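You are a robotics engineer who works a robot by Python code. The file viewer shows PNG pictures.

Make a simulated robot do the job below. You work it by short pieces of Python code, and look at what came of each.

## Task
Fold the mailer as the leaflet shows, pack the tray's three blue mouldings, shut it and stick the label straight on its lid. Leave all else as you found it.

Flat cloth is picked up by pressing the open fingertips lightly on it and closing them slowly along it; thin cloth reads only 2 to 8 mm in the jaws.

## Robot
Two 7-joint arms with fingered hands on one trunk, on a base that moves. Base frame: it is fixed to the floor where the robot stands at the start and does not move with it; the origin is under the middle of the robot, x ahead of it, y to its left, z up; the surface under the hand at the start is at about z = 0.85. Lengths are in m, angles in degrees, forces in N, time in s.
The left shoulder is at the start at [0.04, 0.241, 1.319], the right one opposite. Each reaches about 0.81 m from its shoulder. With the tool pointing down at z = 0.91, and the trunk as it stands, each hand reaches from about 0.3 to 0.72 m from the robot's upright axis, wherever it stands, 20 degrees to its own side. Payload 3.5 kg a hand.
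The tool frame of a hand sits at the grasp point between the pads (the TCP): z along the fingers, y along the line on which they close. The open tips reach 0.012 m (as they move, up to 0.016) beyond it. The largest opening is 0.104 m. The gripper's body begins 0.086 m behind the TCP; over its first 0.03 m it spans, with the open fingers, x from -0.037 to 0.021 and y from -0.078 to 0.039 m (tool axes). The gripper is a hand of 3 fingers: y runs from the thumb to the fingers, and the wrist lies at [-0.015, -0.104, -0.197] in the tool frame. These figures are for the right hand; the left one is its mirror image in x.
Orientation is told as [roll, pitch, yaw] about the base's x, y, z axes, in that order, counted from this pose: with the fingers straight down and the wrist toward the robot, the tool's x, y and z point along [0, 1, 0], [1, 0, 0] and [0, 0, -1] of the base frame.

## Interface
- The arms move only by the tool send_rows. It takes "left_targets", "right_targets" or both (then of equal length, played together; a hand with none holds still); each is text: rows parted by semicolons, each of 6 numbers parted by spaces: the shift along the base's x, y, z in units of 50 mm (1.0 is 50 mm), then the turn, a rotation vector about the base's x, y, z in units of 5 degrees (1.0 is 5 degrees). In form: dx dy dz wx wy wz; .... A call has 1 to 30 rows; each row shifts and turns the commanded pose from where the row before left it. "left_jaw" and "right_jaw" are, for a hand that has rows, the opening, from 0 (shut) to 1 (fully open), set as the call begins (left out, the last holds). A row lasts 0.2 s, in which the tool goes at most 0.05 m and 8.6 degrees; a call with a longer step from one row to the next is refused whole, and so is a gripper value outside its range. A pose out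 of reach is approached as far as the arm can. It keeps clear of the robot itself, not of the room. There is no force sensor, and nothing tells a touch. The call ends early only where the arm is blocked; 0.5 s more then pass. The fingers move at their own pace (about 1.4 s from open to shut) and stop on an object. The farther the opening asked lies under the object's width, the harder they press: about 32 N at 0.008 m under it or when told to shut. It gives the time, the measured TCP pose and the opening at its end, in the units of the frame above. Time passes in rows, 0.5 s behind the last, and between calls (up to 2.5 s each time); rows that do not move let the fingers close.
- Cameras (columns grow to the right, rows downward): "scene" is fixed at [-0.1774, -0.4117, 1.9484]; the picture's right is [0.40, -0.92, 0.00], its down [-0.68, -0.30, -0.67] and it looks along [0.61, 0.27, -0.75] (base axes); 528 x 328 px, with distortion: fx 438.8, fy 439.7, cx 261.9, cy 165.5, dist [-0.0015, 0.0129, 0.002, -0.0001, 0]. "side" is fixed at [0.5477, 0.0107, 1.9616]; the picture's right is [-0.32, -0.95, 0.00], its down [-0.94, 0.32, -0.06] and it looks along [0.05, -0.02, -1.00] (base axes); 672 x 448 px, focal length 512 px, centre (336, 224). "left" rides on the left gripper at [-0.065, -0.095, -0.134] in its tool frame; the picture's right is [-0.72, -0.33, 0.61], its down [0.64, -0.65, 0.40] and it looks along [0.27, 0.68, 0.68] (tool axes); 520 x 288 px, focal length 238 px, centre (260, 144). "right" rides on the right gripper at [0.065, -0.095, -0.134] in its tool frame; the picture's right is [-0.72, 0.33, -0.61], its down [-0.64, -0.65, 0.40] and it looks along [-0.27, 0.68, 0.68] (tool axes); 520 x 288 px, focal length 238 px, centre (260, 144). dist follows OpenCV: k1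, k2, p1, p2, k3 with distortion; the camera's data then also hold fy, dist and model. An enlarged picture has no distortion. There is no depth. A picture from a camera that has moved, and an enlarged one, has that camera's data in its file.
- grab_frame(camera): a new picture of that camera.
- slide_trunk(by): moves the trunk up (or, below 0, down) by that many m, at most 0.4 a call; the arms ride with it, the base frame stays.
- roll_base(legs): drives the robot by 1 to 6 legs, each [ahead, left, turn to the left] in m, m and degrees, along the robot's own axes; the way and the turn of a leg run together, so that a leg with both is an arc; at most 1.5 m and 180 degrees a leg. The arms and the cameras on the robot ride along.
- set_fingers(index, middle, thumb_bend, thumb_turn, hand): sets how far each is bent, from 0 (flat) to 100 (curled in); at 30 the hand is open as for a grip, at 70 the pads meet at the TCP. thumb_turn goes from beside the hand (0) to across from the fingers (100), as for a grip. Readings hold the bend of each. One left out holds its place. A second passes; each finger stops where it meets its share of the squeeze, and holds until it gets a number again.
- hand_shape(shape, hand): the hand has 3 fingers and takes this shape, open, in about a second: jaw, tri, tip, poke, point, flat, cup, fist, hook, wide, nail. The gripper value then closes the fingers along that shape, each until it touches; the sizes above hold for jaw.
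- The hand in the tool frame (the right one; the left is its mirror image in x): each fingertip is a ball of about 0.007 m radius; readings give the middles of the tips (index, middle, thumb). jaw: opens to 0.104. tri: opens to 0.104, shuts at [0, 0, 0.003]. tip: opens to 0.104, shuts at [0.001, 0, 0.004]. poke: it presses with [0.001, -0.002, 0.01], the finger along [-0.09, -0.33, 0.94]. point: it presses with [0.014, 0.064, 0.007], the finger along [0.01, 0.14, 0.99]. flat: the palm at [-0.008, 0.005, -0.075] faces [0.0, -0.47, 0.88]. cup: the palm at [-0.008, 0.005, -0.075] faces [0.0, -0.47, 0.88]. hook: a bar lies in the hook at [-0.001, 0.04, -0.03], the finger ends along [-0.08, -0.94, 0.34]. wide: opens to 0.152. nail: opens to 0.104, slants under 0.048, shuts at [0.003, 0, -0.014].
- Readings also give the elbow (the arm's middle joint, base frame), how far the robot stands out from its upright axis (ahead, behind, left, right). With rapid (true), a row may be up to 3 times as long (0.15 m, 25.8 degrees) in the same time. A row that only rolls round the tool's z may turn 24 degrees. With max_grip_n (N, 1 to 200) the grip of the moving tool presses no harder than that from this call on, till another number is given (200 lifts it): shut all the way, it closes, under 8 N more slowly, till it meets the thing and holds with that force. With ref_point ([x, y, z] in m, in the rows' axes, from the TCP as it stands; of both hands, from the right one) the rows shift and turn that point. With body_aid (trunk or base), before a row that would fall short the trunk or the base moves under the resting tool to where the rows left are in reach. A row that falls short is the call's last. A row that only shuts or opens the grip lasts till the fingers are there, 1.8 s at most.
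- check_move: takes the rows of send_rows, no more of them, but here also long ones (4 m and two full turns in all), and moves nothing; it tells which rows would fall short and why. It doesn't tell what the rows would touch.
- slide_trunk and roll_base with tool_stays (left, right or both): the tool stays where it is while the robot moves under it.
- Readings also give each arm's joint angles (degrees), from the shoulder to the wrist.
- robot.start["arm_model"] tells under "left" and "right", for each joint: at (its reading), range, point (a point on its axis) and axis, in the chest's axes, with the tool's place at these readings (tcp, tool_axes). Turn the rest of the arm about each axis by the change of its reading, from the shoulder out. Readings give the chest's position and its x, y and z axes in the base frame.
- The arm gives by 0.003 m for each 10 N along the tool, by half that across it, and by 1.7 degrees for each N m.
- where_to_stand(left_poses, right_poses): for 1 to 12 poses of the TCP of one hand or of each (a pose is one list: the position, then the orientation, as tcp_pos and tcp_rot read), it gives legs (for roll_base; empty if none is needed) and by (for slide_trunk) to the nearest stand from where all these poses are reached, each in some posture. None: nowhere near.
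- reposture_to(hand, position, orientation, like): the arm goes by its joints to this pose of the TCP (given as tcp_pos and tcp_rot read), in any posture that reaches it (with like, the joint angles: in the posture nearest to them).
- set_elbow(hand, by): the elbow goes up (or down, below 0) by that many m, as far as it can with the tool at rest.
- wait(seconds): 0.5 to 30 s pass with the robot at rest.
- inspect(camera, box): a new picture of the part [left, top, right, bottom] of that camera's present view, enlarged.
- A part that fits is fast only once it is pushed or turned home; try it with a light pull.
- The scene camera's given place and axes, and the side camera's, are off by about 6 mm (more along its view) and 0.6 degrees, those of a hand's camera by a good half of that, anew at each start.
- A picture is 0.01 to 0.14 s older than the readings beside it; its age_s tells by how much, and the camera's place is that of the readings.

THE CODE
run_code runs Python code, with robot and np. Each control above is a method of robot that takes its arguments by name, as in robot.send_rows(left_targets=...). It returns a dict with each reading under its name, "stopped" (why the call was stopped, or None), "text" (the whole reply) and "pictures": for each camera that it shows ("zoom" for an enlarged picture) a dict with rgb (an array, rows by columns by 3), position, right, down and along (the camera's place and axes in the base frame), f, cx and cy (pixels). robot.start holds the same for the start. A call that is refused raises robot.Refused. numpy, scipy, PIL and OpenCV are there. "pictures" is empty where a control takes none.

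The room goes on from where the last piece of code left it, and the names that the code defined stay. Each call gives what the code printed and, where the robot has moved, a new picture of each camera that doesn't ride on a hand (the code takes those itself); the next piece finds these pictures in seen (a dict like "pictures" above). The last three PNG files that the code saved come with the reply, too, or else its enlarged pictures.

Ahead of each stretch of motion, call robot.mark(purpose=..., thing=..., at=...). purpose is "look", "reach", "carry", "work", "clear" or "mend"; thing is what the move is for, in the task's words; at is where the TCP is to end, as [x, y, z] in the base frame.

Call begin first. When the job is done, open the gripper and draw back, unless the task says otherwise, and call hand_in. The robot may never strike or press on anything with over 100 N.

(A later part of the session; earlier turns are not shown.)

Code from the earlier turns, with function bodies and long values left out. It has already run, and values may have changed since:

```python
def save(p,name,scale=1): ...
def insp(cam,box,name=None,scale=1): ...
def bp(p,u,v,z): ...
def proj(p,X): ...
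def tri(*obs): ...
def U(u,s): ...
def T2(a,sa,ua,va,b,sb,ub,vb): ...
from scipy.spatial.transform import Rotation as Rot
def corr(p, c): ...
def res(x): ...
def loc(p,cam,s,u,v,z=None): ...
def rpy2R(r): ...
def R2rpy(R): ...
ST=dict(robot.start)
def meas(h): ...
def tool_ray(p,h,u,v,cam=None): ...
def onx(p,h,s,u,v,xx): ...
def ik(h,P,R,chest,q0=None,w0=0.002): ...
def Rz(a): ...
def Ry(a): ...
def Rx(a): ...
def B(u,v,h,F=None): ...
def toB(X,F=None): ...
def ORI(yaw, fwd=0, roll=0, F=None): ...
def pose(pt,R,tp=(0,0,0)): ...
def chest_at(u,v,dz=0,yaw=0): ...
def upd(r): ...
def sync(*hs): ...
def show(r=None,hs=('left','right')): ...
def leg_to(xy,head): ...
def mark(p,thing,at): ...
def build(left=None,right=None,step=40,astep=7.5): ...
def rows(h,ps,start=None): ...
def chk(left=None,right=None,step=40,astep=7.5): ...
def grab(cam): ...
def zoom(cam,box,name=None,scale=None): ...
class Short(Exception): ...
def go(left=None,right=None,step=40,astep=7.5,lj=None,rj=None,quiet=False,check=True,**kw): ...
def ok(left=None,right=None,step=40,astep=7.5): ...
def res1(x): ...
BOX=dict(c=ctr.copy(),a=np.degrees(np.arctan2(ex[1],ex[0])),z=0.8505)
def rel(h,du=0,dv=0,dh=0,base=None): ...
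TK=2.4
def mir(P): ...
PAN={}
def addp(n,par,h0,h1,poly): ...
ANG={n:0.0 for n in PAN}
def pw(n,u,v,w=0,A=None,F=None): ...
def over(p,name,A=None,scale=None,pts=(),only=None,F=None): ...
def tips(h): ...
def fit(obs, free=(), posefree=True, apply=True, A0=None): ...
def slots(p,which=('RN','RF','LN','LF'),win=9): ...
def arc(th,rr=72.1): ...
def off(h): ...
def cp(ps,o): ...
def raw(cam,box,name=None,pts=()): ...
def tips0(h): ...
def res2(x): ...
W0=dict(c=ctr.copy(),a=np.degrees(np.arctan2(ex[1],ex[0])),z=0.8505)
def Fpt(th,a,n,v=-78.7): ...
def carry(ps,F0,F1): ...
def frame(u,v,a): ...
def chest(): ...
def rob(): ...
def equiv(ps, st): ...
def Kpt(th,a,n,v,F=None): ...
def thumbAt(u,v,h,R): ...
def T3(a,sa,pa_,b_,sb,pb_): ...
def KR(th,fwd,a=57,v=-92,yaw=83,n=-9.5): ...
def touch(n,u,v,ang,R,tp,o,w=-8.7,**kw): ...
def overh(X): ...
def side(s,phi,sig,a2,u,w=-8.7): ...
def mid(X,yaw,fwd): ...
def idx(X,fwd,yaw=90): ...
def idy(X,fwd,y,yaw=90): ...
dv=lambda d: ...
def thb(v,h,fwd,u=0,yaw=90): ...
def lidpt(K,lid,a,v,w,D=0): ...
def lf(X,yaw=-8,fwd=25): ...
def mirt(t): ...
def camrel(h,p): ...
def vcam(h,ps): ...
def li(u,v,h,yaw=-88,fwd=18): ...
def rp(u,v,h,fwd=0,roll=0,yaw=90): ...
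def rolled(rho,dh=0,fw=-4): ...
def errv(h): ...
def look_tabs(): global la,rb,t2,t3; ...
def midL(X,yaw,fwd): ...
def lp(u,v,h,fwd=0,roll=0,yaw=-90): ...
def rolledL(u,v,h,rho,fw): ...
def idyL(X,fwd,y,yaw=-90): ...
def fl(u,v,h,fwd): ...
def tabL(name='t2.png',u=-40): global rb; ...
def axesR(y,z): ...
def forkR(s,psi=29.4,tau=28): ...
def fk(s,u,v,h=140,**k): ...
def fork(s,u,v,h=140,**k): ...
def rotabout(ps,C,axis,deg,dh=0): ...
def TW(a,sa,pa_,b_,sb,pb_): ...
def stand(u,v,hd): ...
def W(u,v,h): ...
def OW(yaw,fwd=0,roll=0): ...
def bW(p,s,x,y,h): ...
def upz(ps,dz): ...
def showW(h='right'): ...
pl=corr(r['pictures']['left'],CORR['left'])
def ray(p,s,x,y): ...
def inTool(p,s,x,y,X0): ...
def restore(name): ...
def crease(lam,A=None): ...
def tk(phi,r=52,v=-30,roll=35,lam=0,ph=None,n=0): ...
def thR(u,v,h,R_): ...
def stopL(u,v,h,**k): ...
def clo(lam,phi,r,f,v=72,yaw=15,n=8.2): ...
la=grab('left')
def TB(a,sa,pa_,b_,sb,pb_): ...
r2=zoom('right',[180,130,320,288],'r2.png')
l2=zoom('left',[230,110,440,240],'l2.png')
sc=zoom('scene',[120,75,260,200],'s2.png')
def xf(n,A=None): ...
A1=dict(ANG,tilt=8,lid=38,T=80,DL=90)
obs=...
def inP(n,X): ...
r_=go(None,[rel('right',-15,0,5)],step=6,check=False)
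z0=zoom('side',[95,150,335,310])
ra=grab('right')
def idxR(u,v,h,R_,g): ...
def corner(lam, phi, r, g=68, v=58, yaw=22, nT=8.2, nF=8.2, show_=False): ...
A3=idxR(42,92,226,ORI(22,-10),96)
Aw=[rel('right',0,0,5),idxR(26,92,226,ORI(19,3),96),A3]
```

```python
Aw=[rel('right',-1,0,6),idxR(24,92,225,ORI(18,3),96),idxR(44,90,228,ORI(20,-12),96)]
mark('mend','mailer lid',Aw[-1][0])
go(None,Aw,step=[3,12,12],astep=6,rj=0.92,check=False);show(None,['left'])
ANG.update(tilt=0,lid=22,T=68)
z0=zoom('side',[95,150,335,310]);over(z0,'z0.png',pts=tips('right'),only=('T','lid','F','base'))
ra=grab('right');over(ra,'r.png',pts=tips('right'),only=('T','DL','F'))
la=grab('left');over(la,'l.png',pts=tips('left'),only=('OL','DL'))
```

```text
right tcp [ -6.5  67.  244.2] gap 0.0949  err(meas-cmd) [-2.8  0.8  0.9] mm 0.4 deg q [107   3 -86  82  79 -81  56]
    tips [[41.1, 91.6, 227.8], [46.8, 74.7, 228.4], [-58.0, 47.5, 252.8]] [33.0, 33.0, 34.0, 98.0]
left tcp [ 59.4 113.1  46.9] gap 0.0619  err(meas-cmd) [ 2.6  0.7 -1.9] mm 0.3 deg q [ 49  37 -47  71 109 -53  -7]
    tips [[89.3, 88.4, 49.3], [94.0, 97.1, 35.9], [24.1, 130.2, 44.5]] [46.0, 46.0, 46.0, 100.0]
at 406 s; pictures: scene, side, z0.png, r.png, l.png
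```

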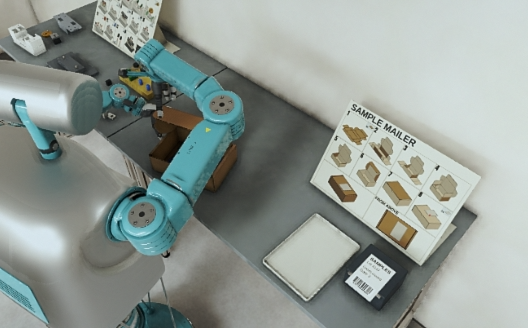

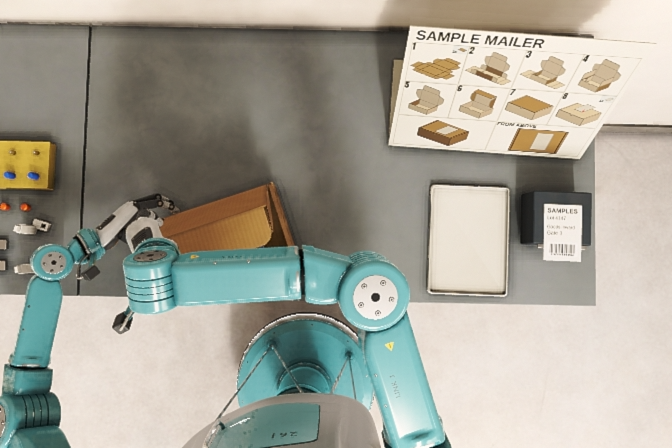

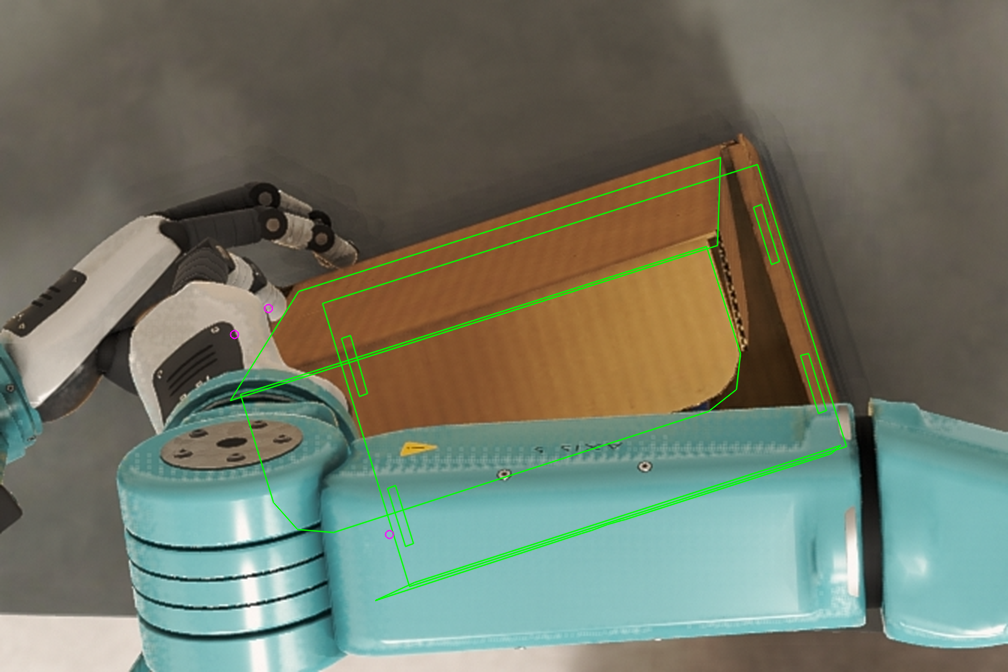

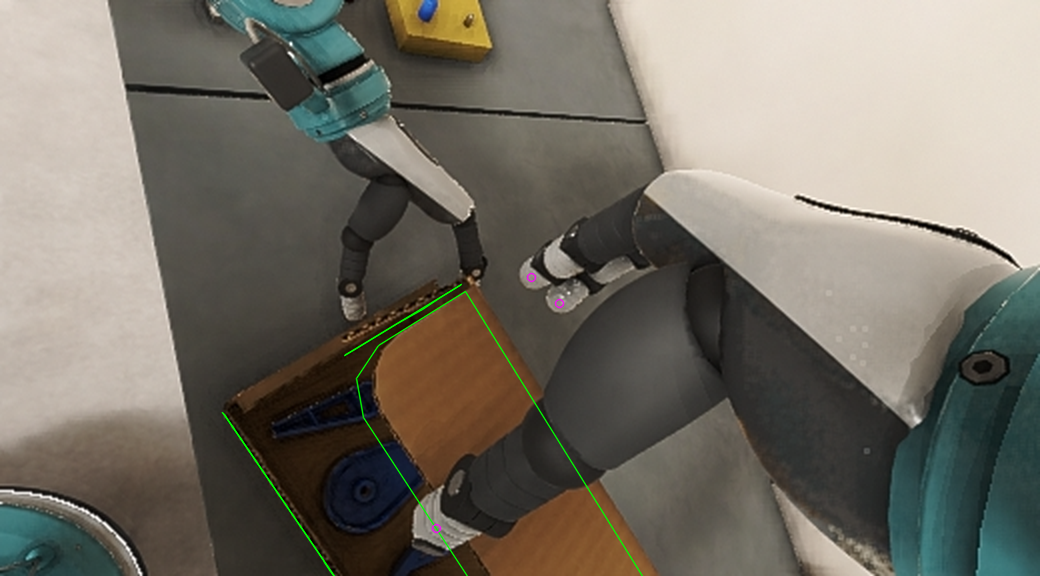

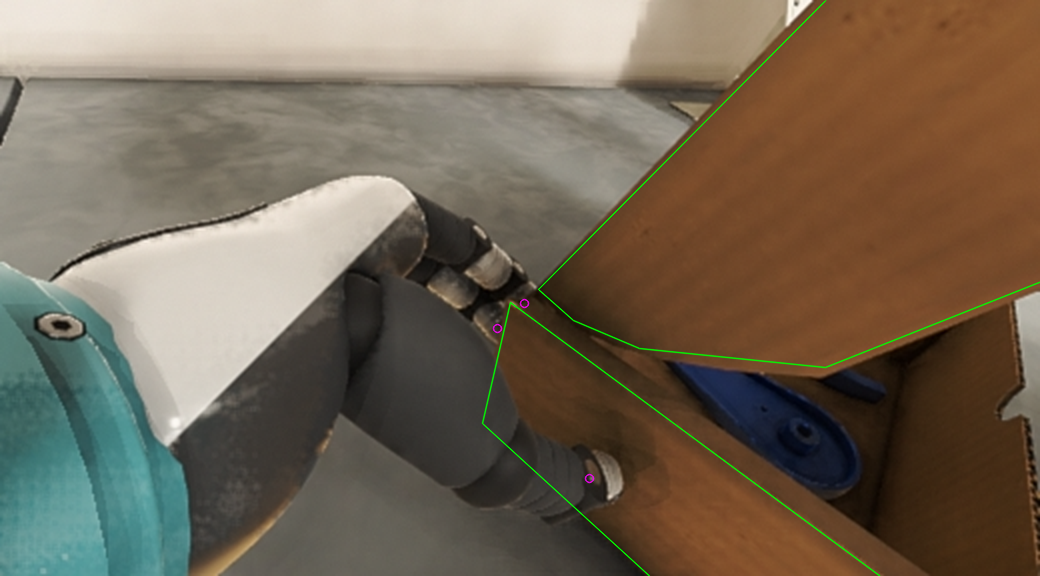

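```python
r2=zoom('right',[100,125,270,250],'r2.png')
obs=[(z0,1.5,741,135,'OR',77.5,-190.8,0),(z0,1.5,722,146,'lid',149,-106.8,0),(z0,1.5,715,232,'lid',298,-106.8,0),(z0,1.5,745,350,'DR',269,-170,0),
(ra,2,227,412,'F',-148.6,114.7,0),(ra,2,471,279,'lid',298,106.8,0),(ra,2,342,340,'DL',269,170,0),(ra,2,385,428,'T',364.5,82,0),(ra,2,431,281,'OL',77.5,190.8,0),
(la,2,508,299,'OL',77.5,190.8,0),(la,2,820,376,'DL',213.8,170,0),(la,2,1023,388,'F',-148.6,-11,0),(la,2,1027,421,'F',-148.6,11,0),(la,2,1012,300,'F',-148.6,-114.7,0),(la,2,876,530,'F',-76.5,30,1.2)][:14]
fit(obs,('lid','DL','DR','T','F','K'))
over(r2,'r2.png',pts=tips('right'),only=('T','DL','F','OL'));over(z0,'z0.png',pts=tips('right')+tips('left'),only=('T','lid','F','base','OR'))
print('crease',np.round(pl('lid',298,0),1),'tip',np.round(pl('T',364.5,0),1),'F top inner',np.round(pl('F',-148.6,60,1.2),1))
for X in tips('left'): print('K',inP('K',X),'OL',inP('OL',X))
```

```text
pose [-27.5 -71.4] 17.77 {'lid': 20.9, 'DL': 83.5, 'DR': 98.0, 'T': 61.3, 'F': 85.9, 'K': 90.9} res mm [ 1.3  1.5 -0.7  2.1  0.7  0.4  0.1  0.4 -3.7  2.4 -1.3  0.5 -0.1  0.2 -1.3 -5.3  3.2  1.  -0.4  0.3 -1.4 -0.7 -0.  -0.1 -0.1 -0.4 -0.3 -7.6]
crease [ 20.   0. 212.] tip [-46.   0. 220.] F top inner [-80.5  60.   73.2]
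K [124.4  89.5 -12.1] OL [ 87.8 165.3  28.7]
K [111.   98.1 -16.6] OL [ 92.5 152.1  19.9]
K [120.6 131.5  53.1] OL [ 22.7 161.  -13.4]
at 406 s; pictures: r2.png, z0.png
```

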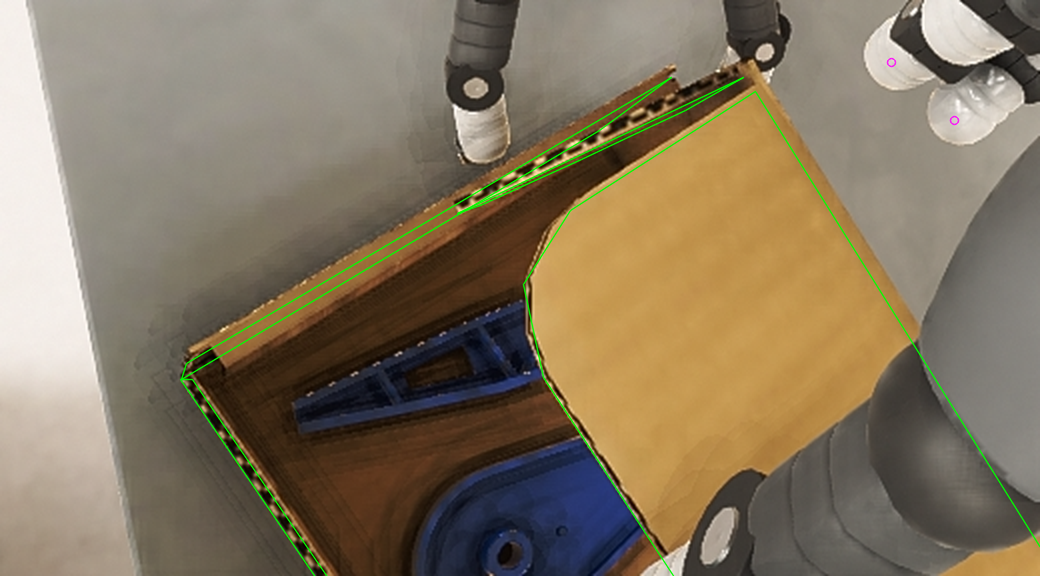

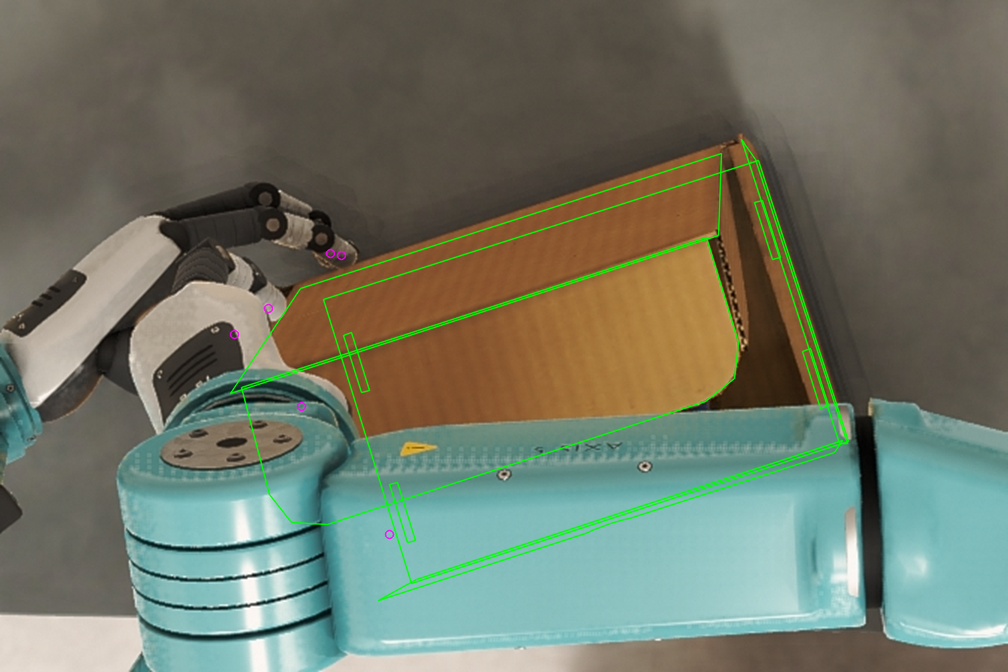

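```python
oR=off('right');print(oR*1000)
kw=dict(yaw=20,v=58,show_=True)
S0=corner(22,63,46,nT=16,nF=15,**kw);print()
seq=[]
for c_ in((24,65,46,10.5),(33,71,47,9.2),(43,77,47,8.2),(51,84,45.5,8.2),(57,93,43.5,8.2)):
    seq.append(corner(*c_[:3],nF=c_[3],**kw));print()
print(ok([rel('left',-3.3,-2.5,10)],[S0]+seq))
```

```text
[-2.79368038  0.8104337   0.8522666 ]
lam 22 phi 63 r 46 fwd -25.4 s 23.5 miss 0.0 thumb [-25.   0. 232.] idx [ 42.  89. 196.] 
lam 24 phi 65 r 46 fwd -23.4 s 31.5 miss 0.0 thumb [-31.   0. 219.] idx [ 37.  89. 185.] 
lam 33 phi 71 r 47 fwd -12.5 s 32.4 miss 0.0 thumb [-53.   0. 195.] idx [ 20.  91. 177.] 
lam 43 phi 77 r 47 fwd -2.0 s 35.4 miss 0.0 thumb [-71.   0. 166.] idx [  4.  92. 162.] 
lam 51 phi 84 r 45.5 fwd 5.7 s 40.7 miss 0.0 thumb [-78.   0. 141.] idx [ -4.  92. 148.] 
lam 57 phi 93 r 43.5 fwd 10.6 s 48.4 miss 0.0 thumb [-78.   0. 121.] idx [ -5.  91. 135.] 
['every row is in reach']
at 406 s; pictures: scene, side
```

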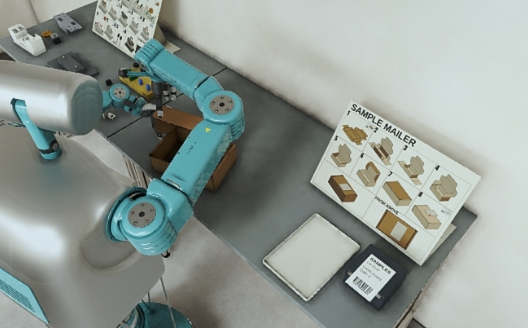

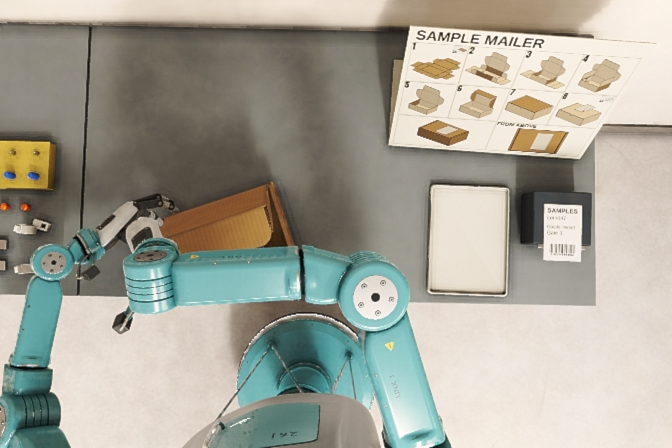

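```python
mark('work','mailer lid',corner(71,100,41,yaw=20)[0])
go([rel('left',-3.3,-2.5,10)],[cp(idxR(47,90,216,ORI(20,-20),68),oR),cp(S0,oR)],step=[10,12],astep=6,rj=0.654,check=False,quiet=True)
o2=np.array([-0.0015,0.001,0.0005])
go(None,[cp(seq[0],oR)]+[cp(p_,o2) for p_ in seq[1:]],step=[8,12,12,10,8],astep=5,check=False);show(None,['left'])
ANG.update(lid=56,T=93)
z0=zoom('side',[95,150,335,310]);over(z0,'z0.png',pts=tips('right'),only=('T','lid','F','base'))
r2=zoom('right',[120,130,320,288]);over(r2,'r.png',pts=tips('right'),only=('T','DL','F'))
la=grab('left');over(la,'l.png',pts=tips('left')+tips('right'),only=('OL','DL','T'))
```

```text
right tcp [-42.3  69.  132.7] gap 0.0687  err(meas-cmd) [-2.7 -1.6  1.4] mm 0.5 deg q [  96   10 -102  113   36  -74   90]
    tips [[-5.2, 88.9, 136.0], [-0.6, 72.8, 136.5], [-81.6, 56.0, 122.1]] [44.0, 44.0, 43.0, 99.0]
left tcp [ 53.3 111.4  59.9] gap 0.0631  err(meas-cmd) [1.1 0.4 1.1] mm 0.3 deg q [ 49  39 -47  75 108 -52  -4]
    tips [[83.7, 86.1, 62.0], [87.8, 95.4, 48.8], [17.9, 128.5, 57.5]] [45.0, 46.0, 46.0, 100.0]
at 411 s; pictures: scene, side, z0.png, r.png, l.png
```

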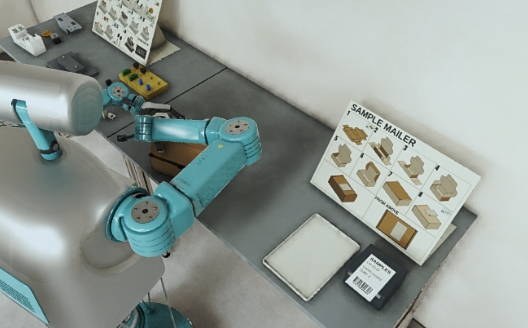

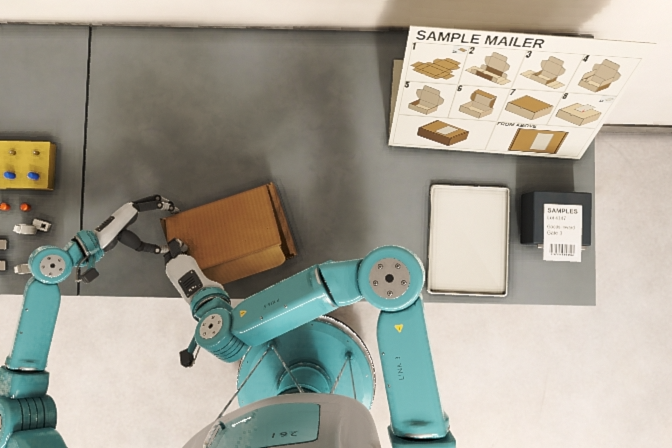

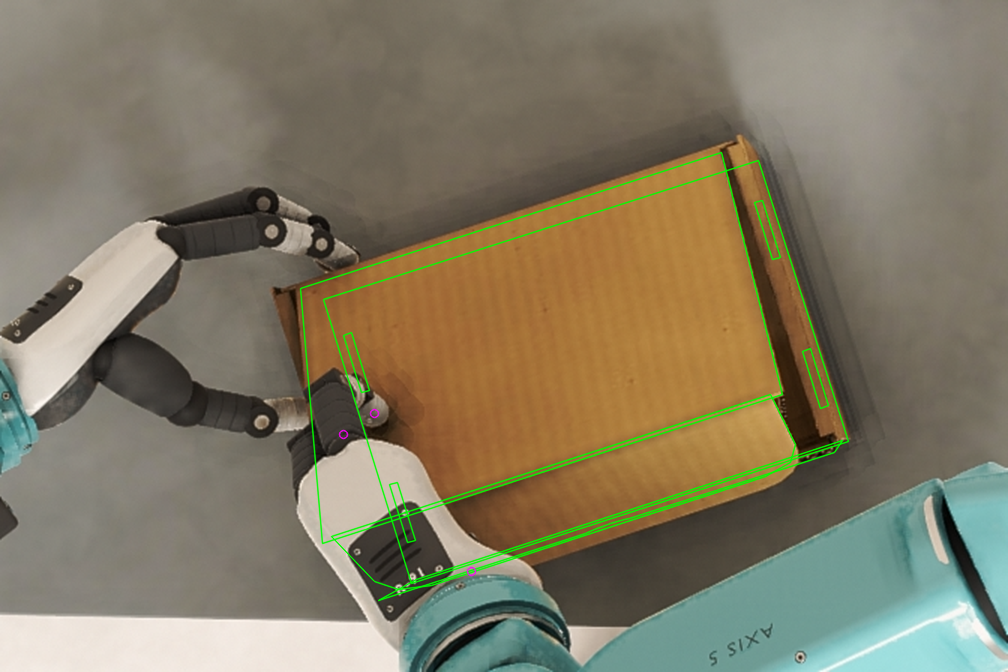

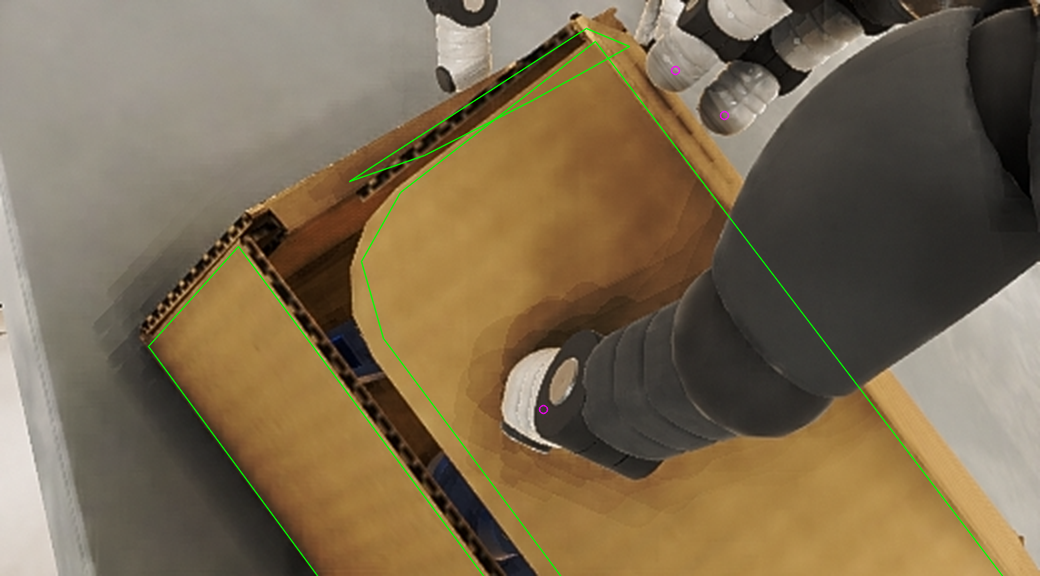

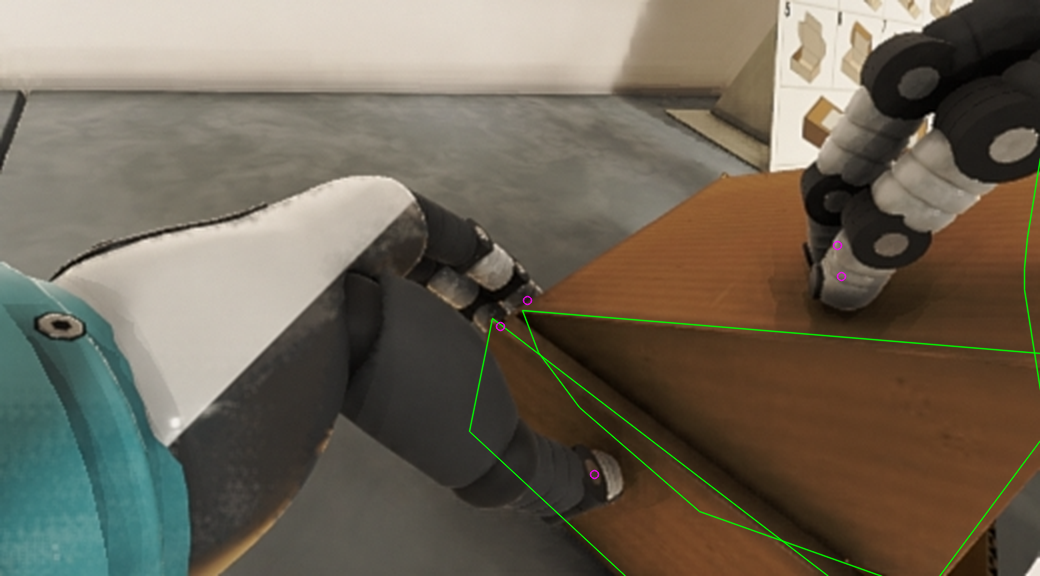

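```python
obs=[(z0,1.5,740,136,'OR',77.5,-190.8,0),(z0,1.5,274,289,'OL',77.5,190.8,0),(z0,1.5,779,396,'lid',298,-106.8,0),(z0,1.5,763,489,'T',364.5,-82,-1),(z0,1.5,836,450,'F',-148.6,-114.7,0),(z0,1.5,722,148,'lid',149,-106.8,-1),(z0,1.5,297,290,'lid',149,106.8,-1),
(r2,2,243,243,'F',-148.6,114.7,0),(r2,2,141,335,'OL',-77.5,117.6,0),(r2,2,577,17,'lid',298,106.8,-1),(r2,2,365,340,'T',364.5,82,-1),(r2,2,360,195,'DL',269,170,0),(la,2,492,318,'OL',77.5,190.8,0),(la,2,1030,351,'lid',268,106.8,-1)][:13]
fit(obs,('lid','DL','T','F','K'))
over(r2,'r2.png',pts=tips('right'),only=('T','DL','F','OL'));over(z0,'z0.png',pts=tips('right')+tips('left'),only=('T','lid','F','base','OR'));over(la,'l.png',pts=tips('left')+tips('right'),only=('OL','DL','T'))
print('crease',np.round(pl('lid',298,0),1),'tip',np.round(pl('T',364.5,0),1),'F top inner',np.round(pl('F',-148.6,60,1.2),1),'hinge',np.round(pl('lid',149,0),1))
for X in tips('left'): print('K',inP('K',X),'OL',inP('OL',X))
for X in tips('right'): print('T',inP('T',X),'lid',inP('lid',X),np.round(toB(X),1))
```

```text
pose [-26.6 -70.6] 17.73 {'lid': 54.3, 'DL': 88.7, 'T': 90.4, 'F': 86.6, 'K': 92.5} res mm [ 1.1  0.2 -0.8 -0.9  0.7 -0.6  1.5 -0.5 -1.7  0.2 -1.1  1.6  0.3 -1.5 -0.5 -0.3 -1.4  0.8  0.6 -0.3  0.7  1.2 -0.6  0.4 -1.9  0.2]
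crease [-51.3   0.  155.3] tip [-87.4   0.   99.5] F top inner [-79.5  60.   73.2] hinge [73.3  0.  73.6]
K [137.   85.7  -8.7] OL [ 82.6 178.   32.7]
K [123.7  95.  -12.2] OL [ 86.6 165.   23.1]
K [135.4 128.1  57.3] OL [ 16.7 174.1  -9.8]
T [289.8  88.5  48.2] lid [249.8  88.5  -8.5] [ -6.3  88.5 136. ]
T [287.   72.3  51.8] lid [246.3  72.3 -11.4] [ -1.8  72.3 136.5]
T [343.   55.5  -8.4] lid [306.1  55.5  45.1] [-82.8  55.5 122.1]
at 411 s; pictures: r2.png, z0.png, l.png
```

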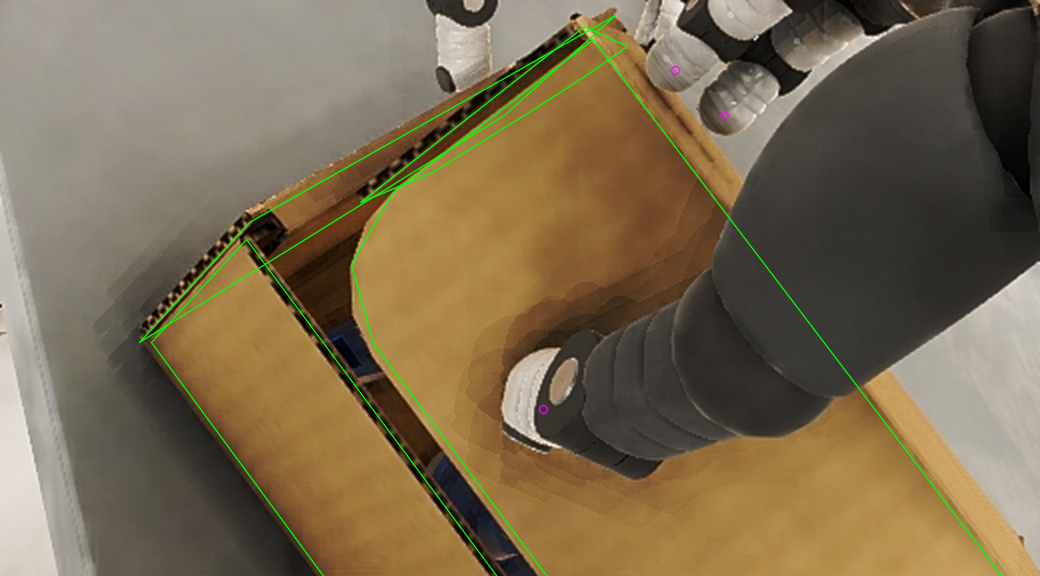

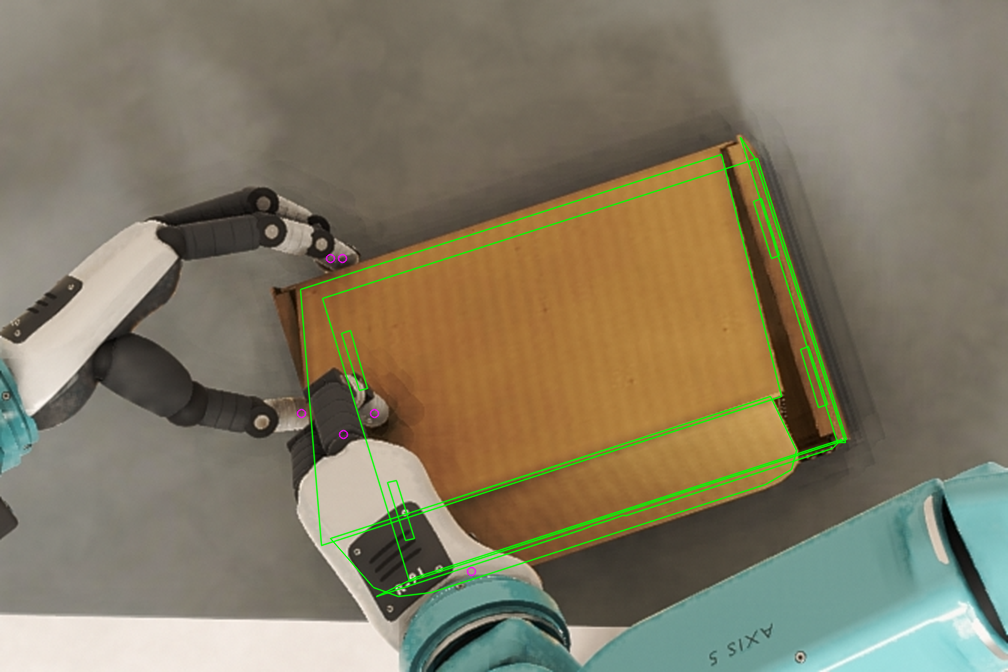

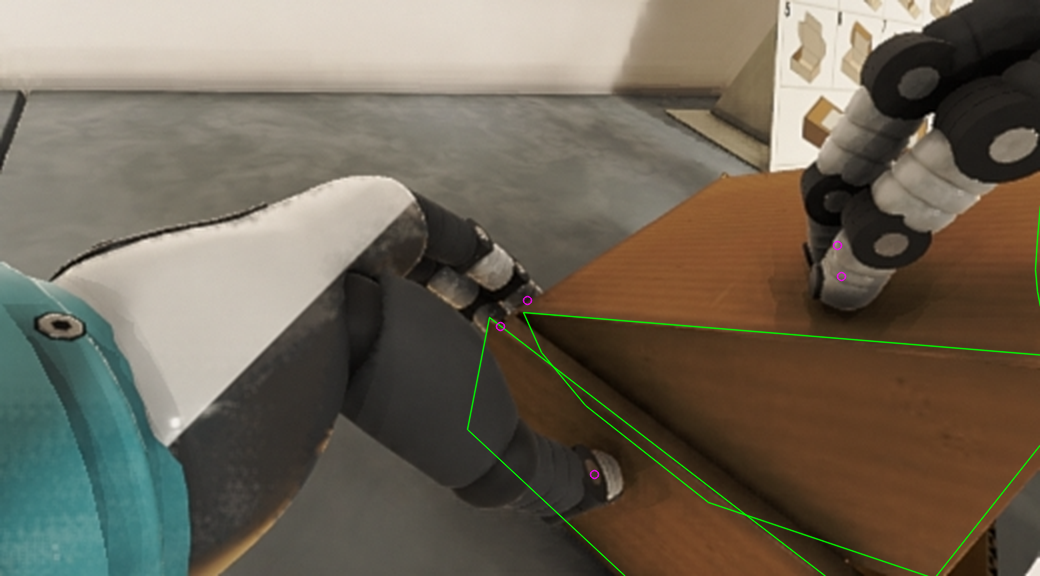

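```python
oR=off('right')+Rz(BOX['a'])@np.array([-0.0008,0,0])
kw=dict(yaw=20,v=55.5,show_=True,nT=8.3,nF=8.4,g=68.7)
seq=[]
for c_ in((59,97,44),(61.5,103.5,42.5),(64,105,42),(67,104.5,41.5),(70,102.5,41)):
    seq.append(corner(*c_,**kw));print()
go(None,[cp(p_,oR) for p_ in seq],step=10,astep=5,check=False);show(None,['left'])
ANG.update(lid=67.5,T=102.5)
z0=zoom('side',[95,150,335,310]);over(z0,'z0.png',pts=tips('right'),only=('lid','F'))
r2=zoom('right',[120,130,320,288]);save(r2,'r.png',2)
for X in tips('right'): print('T',inP('T',X),'lid',inP('lid',X),np.round(toB(X),1))
```

```text
lam 59 phi 97 r 44 fwd 12.9 s 51.5 miss 0.0 thumb [-80.   0. 114.] idx [ -6.  89. 131.] 
lam 61.5 phi 103.5 r 42.5 fwd 13.8 s 57.6 miss 0.0 thumb [-77.   0. 106.] idx [ -3.  89. 125.] 
lam 64 phi 105 r 42 fwd 15.6 s 59.2 miss 0.0 thumb [-77.   0.  99.] idx [ -4.  88. 121.] 
lam 67 phi 104.5 r 41.5 fwd 17.8 s 59.3 miss 0.0 thumb [-78.   0.  92.] idx [ -6.  88. 116.] 
lam 70 phi 102.5 r 41 fwd 20.1 s 58.3 miss 0.0 thumb [-80.   0.  85.] idx [ -9.  88. 113.] 
right tcp [-43.3  69.9 101.4] gap 0.0705  err(meas-cmd) [-2.  -0.1  0.8] mm 0.3 deg q [  90   10 -108  116   16  -76   99]
    tips [[-7.6, 89.5, 111.8], [-2.9, 73.3, 112.1], [-79.0, 56.9, 84.6]] [43.0, 44.0, 42.0, 99.0]
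left tcp [ 52.3 110.7  60.6] gap 0.0625  err(meas-cmd) [1.3 0.1 1.8] mm 0.3 deg q [ 49  39 -47  75 108 -52  -4]
    tips [[82.8, 85.4, 62.7], [86.8, 94.7, 49.5], [16.9, 127.8, 58.2]] [46.0, 46.0, 46.0, 100.0]
T [302.9  89.5  60.2] lid [238.1  89.5  -8.2] [ -7.6  89.5 111.8]
T [302.   73.3  64.9] lid [233.8  73.3 -10.1] [ -2.9  73.3 112.1]
T [339.3  56.9  -7. ] lid [295.9  56.9  41.9] [-79.   56.9  84.6]
at 412 s; pictures: scene, side, z0.png, r.png
```

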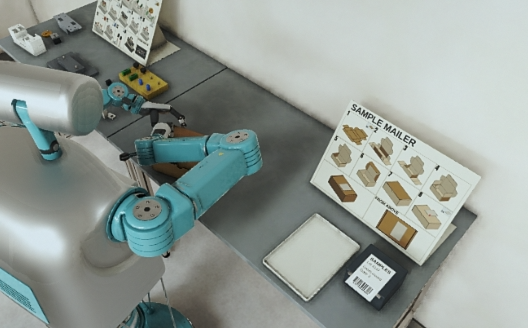

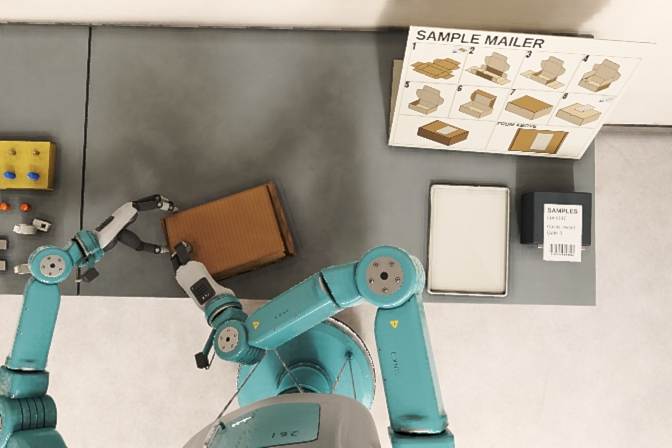

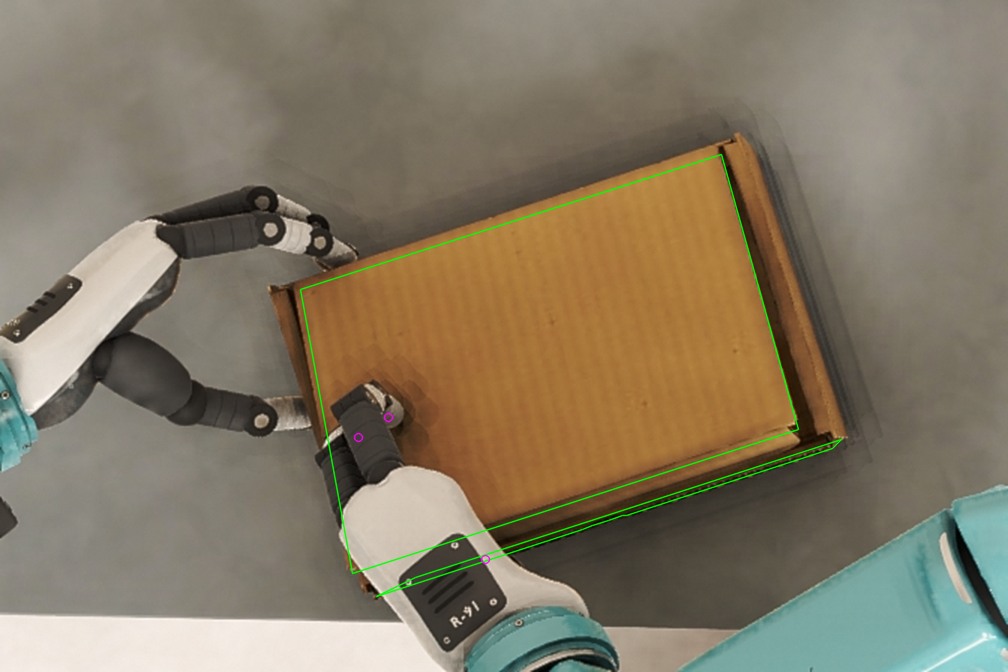

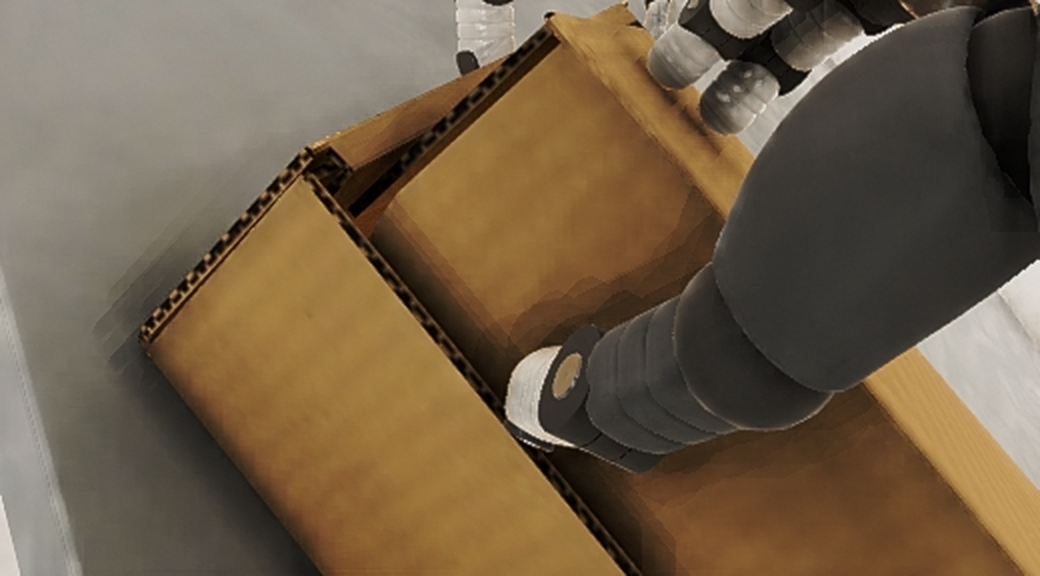

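```python
upd(robot.set_fingers(thumb_bend=35,hand='right'))
print([np.round(toB(t),1) for t in tips('right')])
oR=np.array([-0.002,0.0,0.0])
def lidI(lam,s,f,v=88,yaw=20,n=8.3):
    C=crease(lam);l=np.radians(lam);X=C+np.array([np.sin(l),0,-np.cos(l)])*s+np.array([np.cos(l),0,np.sin(l)])*n
    return idxR(X[0],v,X[2],ORI(yaw,f),69.5)
mark('work','mailer lid',lidI(91,61,0)[0])
go(None,[cp(lidI(76,59.5,13),oR),cp(lidI(83,60.5,6),oR),cp(lidI(88,61,2),oR),cp(lidI(91.3,61,1),oR)],step=[8,8,6,4],astep=5,check=False);show(None,['left'])
ANG.update(lid=88,T=90)
z0=zoom('side',[95,150,335,310]);over(z0,'z0.png',pts=tips('right'),only=('lid','F'))
r2=zoom('right',[120,110,320,288]);save(r2,'r.png',2)
la=grab('left');over(la,'l.png',pts=tips('left')+tips('right'),only=('OL','lid'))
```

```text
[array([ -7.5,  89.6, 111.5]), array([ -2.8,  73.4, 111.8]), array([-88.1,  51.9,  80.4])]
right tcp [-49.9  65.5  83.7] gap 0.0779  err(meas-cmd) [ 0.2 -2.6  0.5] mm 0.3 deg q [  94    8 -105  106   44  -69   86]
    tips [[-13.4, 85.2, 81.5], [-7.1, 70.0, 81.4], [-97.4, 46.0, 80.1]] [44.0, 43.0, 35.0, 99.0]
left tcp [ 51.7 110.2  58.9] gap 0.062  err(meas-cmd) [ 0.7 -0.4  0.1] mm 0.3 deg q [ 49  39 -47  74 108 -53  -4]
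    tips [[81.2, 85.0, 60.7], [86.2, 94.2, 47.8], [16.4, 127.4, 56.5]] [46.0, 46.0, 46.0, 100.0]
at 415 s; pictures: scene, side, z0.png, r.png, l.png
```

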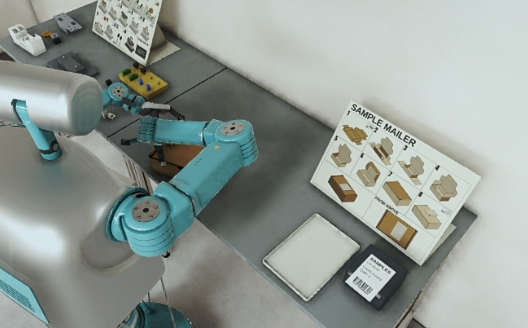

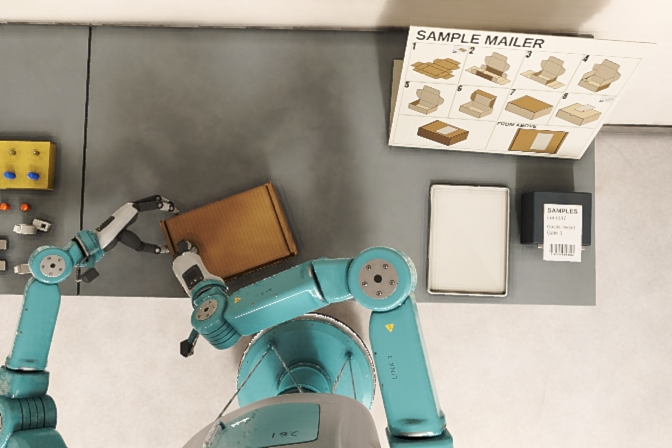

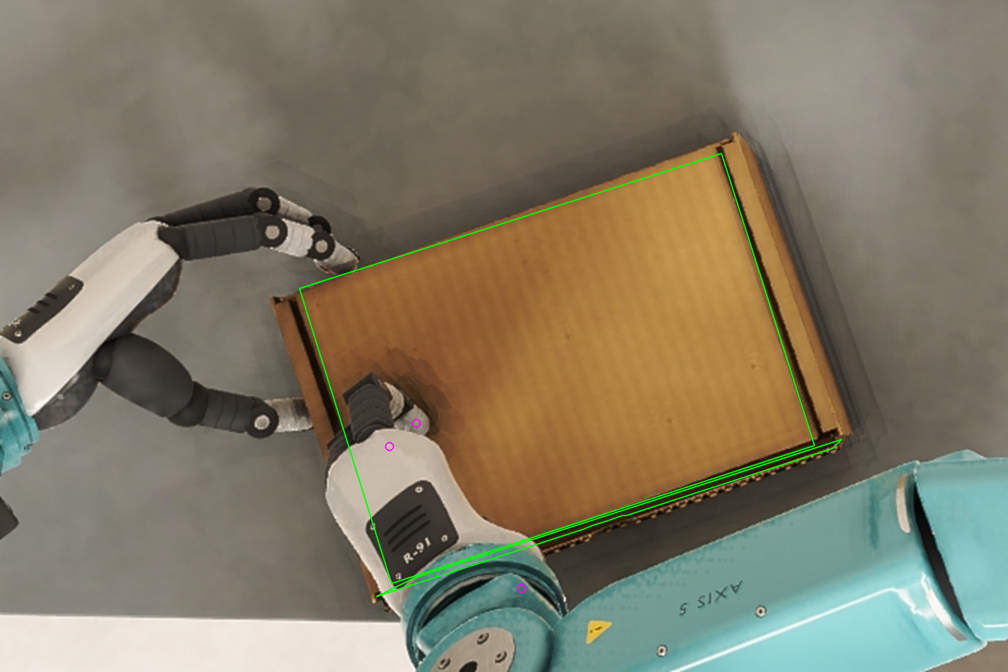

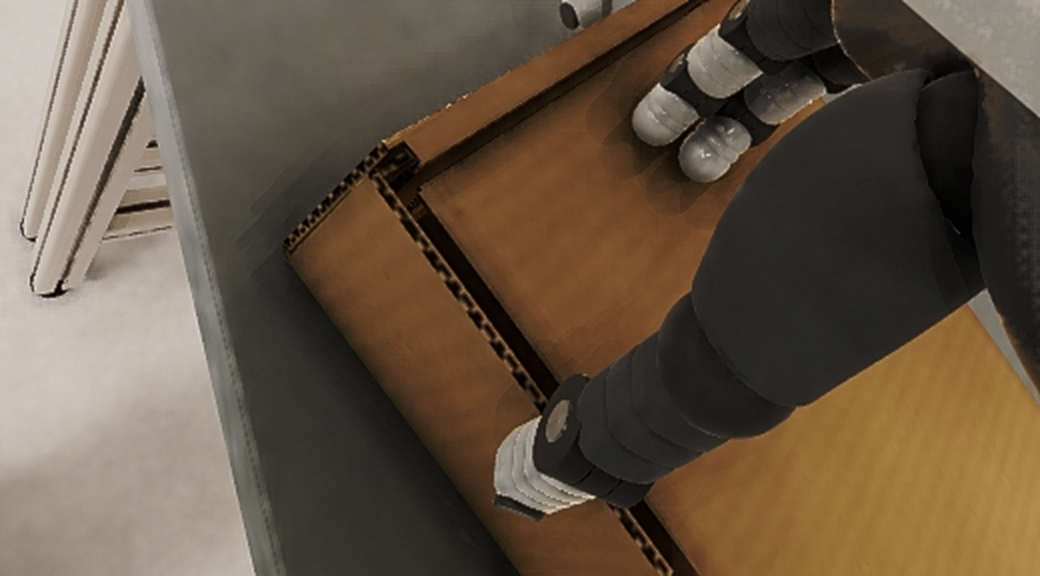

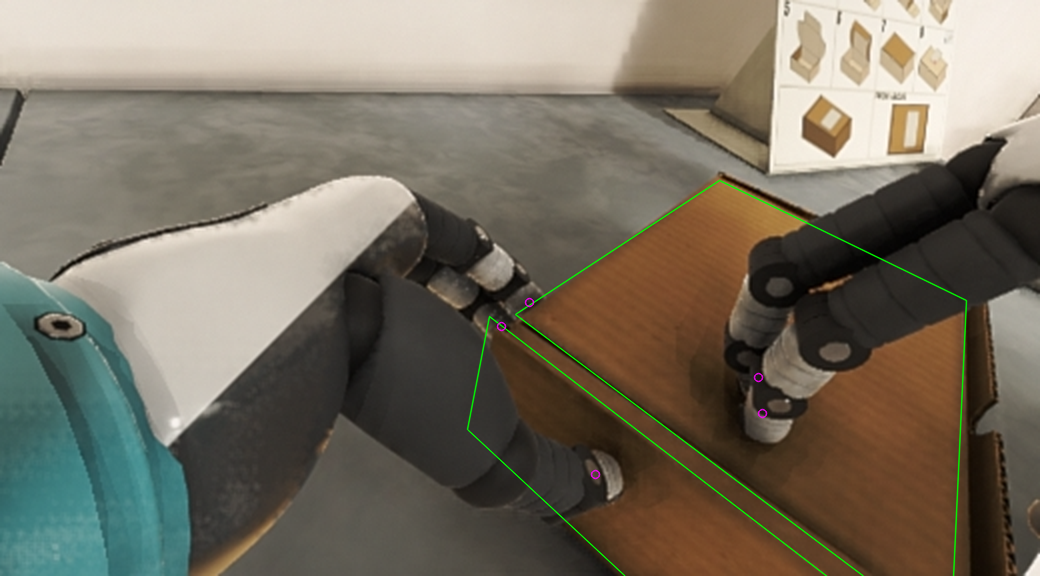

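```python
tc=zoom('side',[505,180,610,275],'tc.png');td=zoom('scene',[330,235,420,320],'td.png')
def labR(yaw,fwd,roll,F):
    a=np.radians(fwd);Q=Rz(F['a']+yaw);y=np.array([np.cos(a),0,np.sin(a)]);z0_=np.array([np.sin(a),0,-np.cos(a)]);r=np.radians(roll)
    z=z0_*np.cos(r)+np.array([0,1,0])*np.sin(r);return Q@np.column_stack([np.cross(y,z),y,z])
print(np.round(rob(),1),np.round(toB(W(*rob()[:2],0))))
for back_,roll in((0,0),(0,15),(0,25),(60,10),(90,0)):
    hd=np.radians(rob()[2]);st=(rob()[0]-back_*np.cos(hd),rob()[1]-back_*np.sin(hd),rob()[2]);print('back',back_,'roll',roll)
    for n_,p_ in (('pre',(W(-115,-747,80),labR(-2.6,72,roll,W0))),('pick',(W(-69,-749.5,73),labR(-2.6,72,roll,W0))),('lift',(W(-68,-749,130),labR(-2.6,72,roll,W0))),('mid',(W(-80,-420,130),labR(8,70,roll,W0))),('hov',(B(-47,-20,125),labR(0,68,roll,BOX))),('place',(B(-47,-20,91),labR(0,62,roll,BOX))),('out',(B(-85,-25,95),labR(0,62,roll,BOX)))):
        e_=equiv(p_,st);q,e,el=ik('right',*e_,chest(),[50,40,-60,100,0,-40,80]);wr=e_[0]+e_[1]@np.array([-.015,-.104,-.197])
        print('  ',n_,np.round(q).astype(int),round(e,1),'r',round(np.linalg.norm(wr[:2]-np.array(ST['robot x, y, heading'][:2]))*1000),'wrist h',round(toB(wr)[2]),'elbow h',round(toB(el)[2]))
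print({k:v for k,v in ST.items() if 'stand' in k or 'ahead' in k})
```

```text
[-505.3 -191.8   11.9] [-493.   30.    0.]
back 0 roll 0
   pre [-64  72  -2  88 -90 -93 170] 17.0 r 586 wrist h 42 elbow h 311
   pick [-54  71  -2  86 -90 -83 170] 17.2 r 603 wrist h 35 elbow h 296
   lift [  83  104 -145   97  -83  -86  170] 15.2 r 603 wrist h 92 elbow h 359
   mid [ 18  76 -83 131 -88 -91 123] 0.0 r 344 wrist h 100 elbow h 270
   hov [ 32  21 -83 112 -77 -78  89] 0.0 r 234 wrist h 102 elbow h 106
   place [ 30  21 -82 110 -72 -77  89] 0.0 r 232 wrist h 92 elbow h 103
   out [ 26  23 -84 116 -77 -79  86] 0.0 r 198 wrist h 96 elbow h 97
back 0 roll 15
   pre [-64  79 -10  86 -88 -99 170] 43.6 r 637 wrist h 39 elbow h 321
   pick [-60  75  -2  86 -90 -84 170] 44.5 r 653 wrist h 32 elbow h 312
   lift [  85  106 -145   96  -88  -83  170] 42.5 r 653 wrist h 89 elbow h 359
   mid [ 22  83 -87 126 -95 -83 144] 0.0 r 394 wrist h 96 elbow h 304
   hov [ 33  30 -81 116 -77 -64 104] 0.0 r 261 wrist h 98 elbow h 123
   place [ 31  29 -80 114 -73 -62 104] 0.0 r 260 wrist h 87 elbow h 118
   out [ 27  32 -82 119 -76 -65 102] 0.0 r 229 wrist h 91 elbow h 116
back 0 roll 25
   pre [ -64   83  -15   85  -89 -102  170] 60.7 r 671 wrist h 34 elbow h 329
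   pick [-62  79  -3  85 -90 -87 170] 62.5 r 687 wrist h 27 elbow h 321
   lift [  82  104 -144   94  -90  -86  170] 60.9 r 687 wrist h 84 elbow h 360
   mid [  24   85  -87  121 -102  -80  159] 0.0 r 428 wrist h 91 elbow h 316
   hov [ 36  35 -82 115 -80 -56 117] 0.0 r 288 wrist h 93 elbow h 141
   place [ 33  34 -81 113 -77 -54 118] 0.0 r 286 wrist h 80 elbow h 134
   out [ 30  38 -83 119 -79 -57 115] 0.0 r 257 wrist h 84 elbow h 134
back 60 roll 10
   pre [-58  75  -1  88 -90 -83 170] 31.0 r 627 wrist h 40 elbow h 309
   pick [-41  74  -9  83 -90 -74 170] 32.5 r 648 wrist h 33 elbow h 288
   lift [-64  71  21  92 -92 -68 170] 29.3 r 648 wrist h 90 elbow h 314
   mid [ 26  77 -79 123 -86 -77 138] 0.0 r 405 wrist h 98 elbow h 280
   hov [ 38  25 -78 106 -72 -64 103] 0.0 r 308 wrist h 100 elbow h 129
   place [ 36  25 -77 105 -68 -62 102] 0.0 r 306 wrist h 89 elbow h 123
   out [ 32  28 -78 112 -70 -65  99] 0.0 r 273 wrist h 93 elbow h 118
back 90 roll 0
   pre [-45  73  -6  85 -90 -78 170] 11.1 r 600 wrist h 42 elbow h 288
   pick [-26  71 -18  79 -90 -71 170] 12.9 r 624 wrist h 35 elbow h 267
   lift [-52  73  12  89 -90 -66 170] 8.7 r 624 wrist h 92 elbow h 302
   mid [ 25  70 -74 123 -77 -78 124] 0.0 r 392 wrist h 100 elbow h 248
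   hov [ 41  18 -79  99 -69 -71  96] 0.0 r 322 wrist h 102 elbow h 130
   place [ 40  18 -78  97 -64 -70  96] 0.0 r 321 wrist h 92 elbow h 125
   out [ 35  21 -79 105 -67 -72  92] 0.0 r 286 wrist h 96 elbow h 116
{'stands out': [0.614, 0.24, 0.488, 0.314]}
at 415 s; pictures: tc.png, td.png
```

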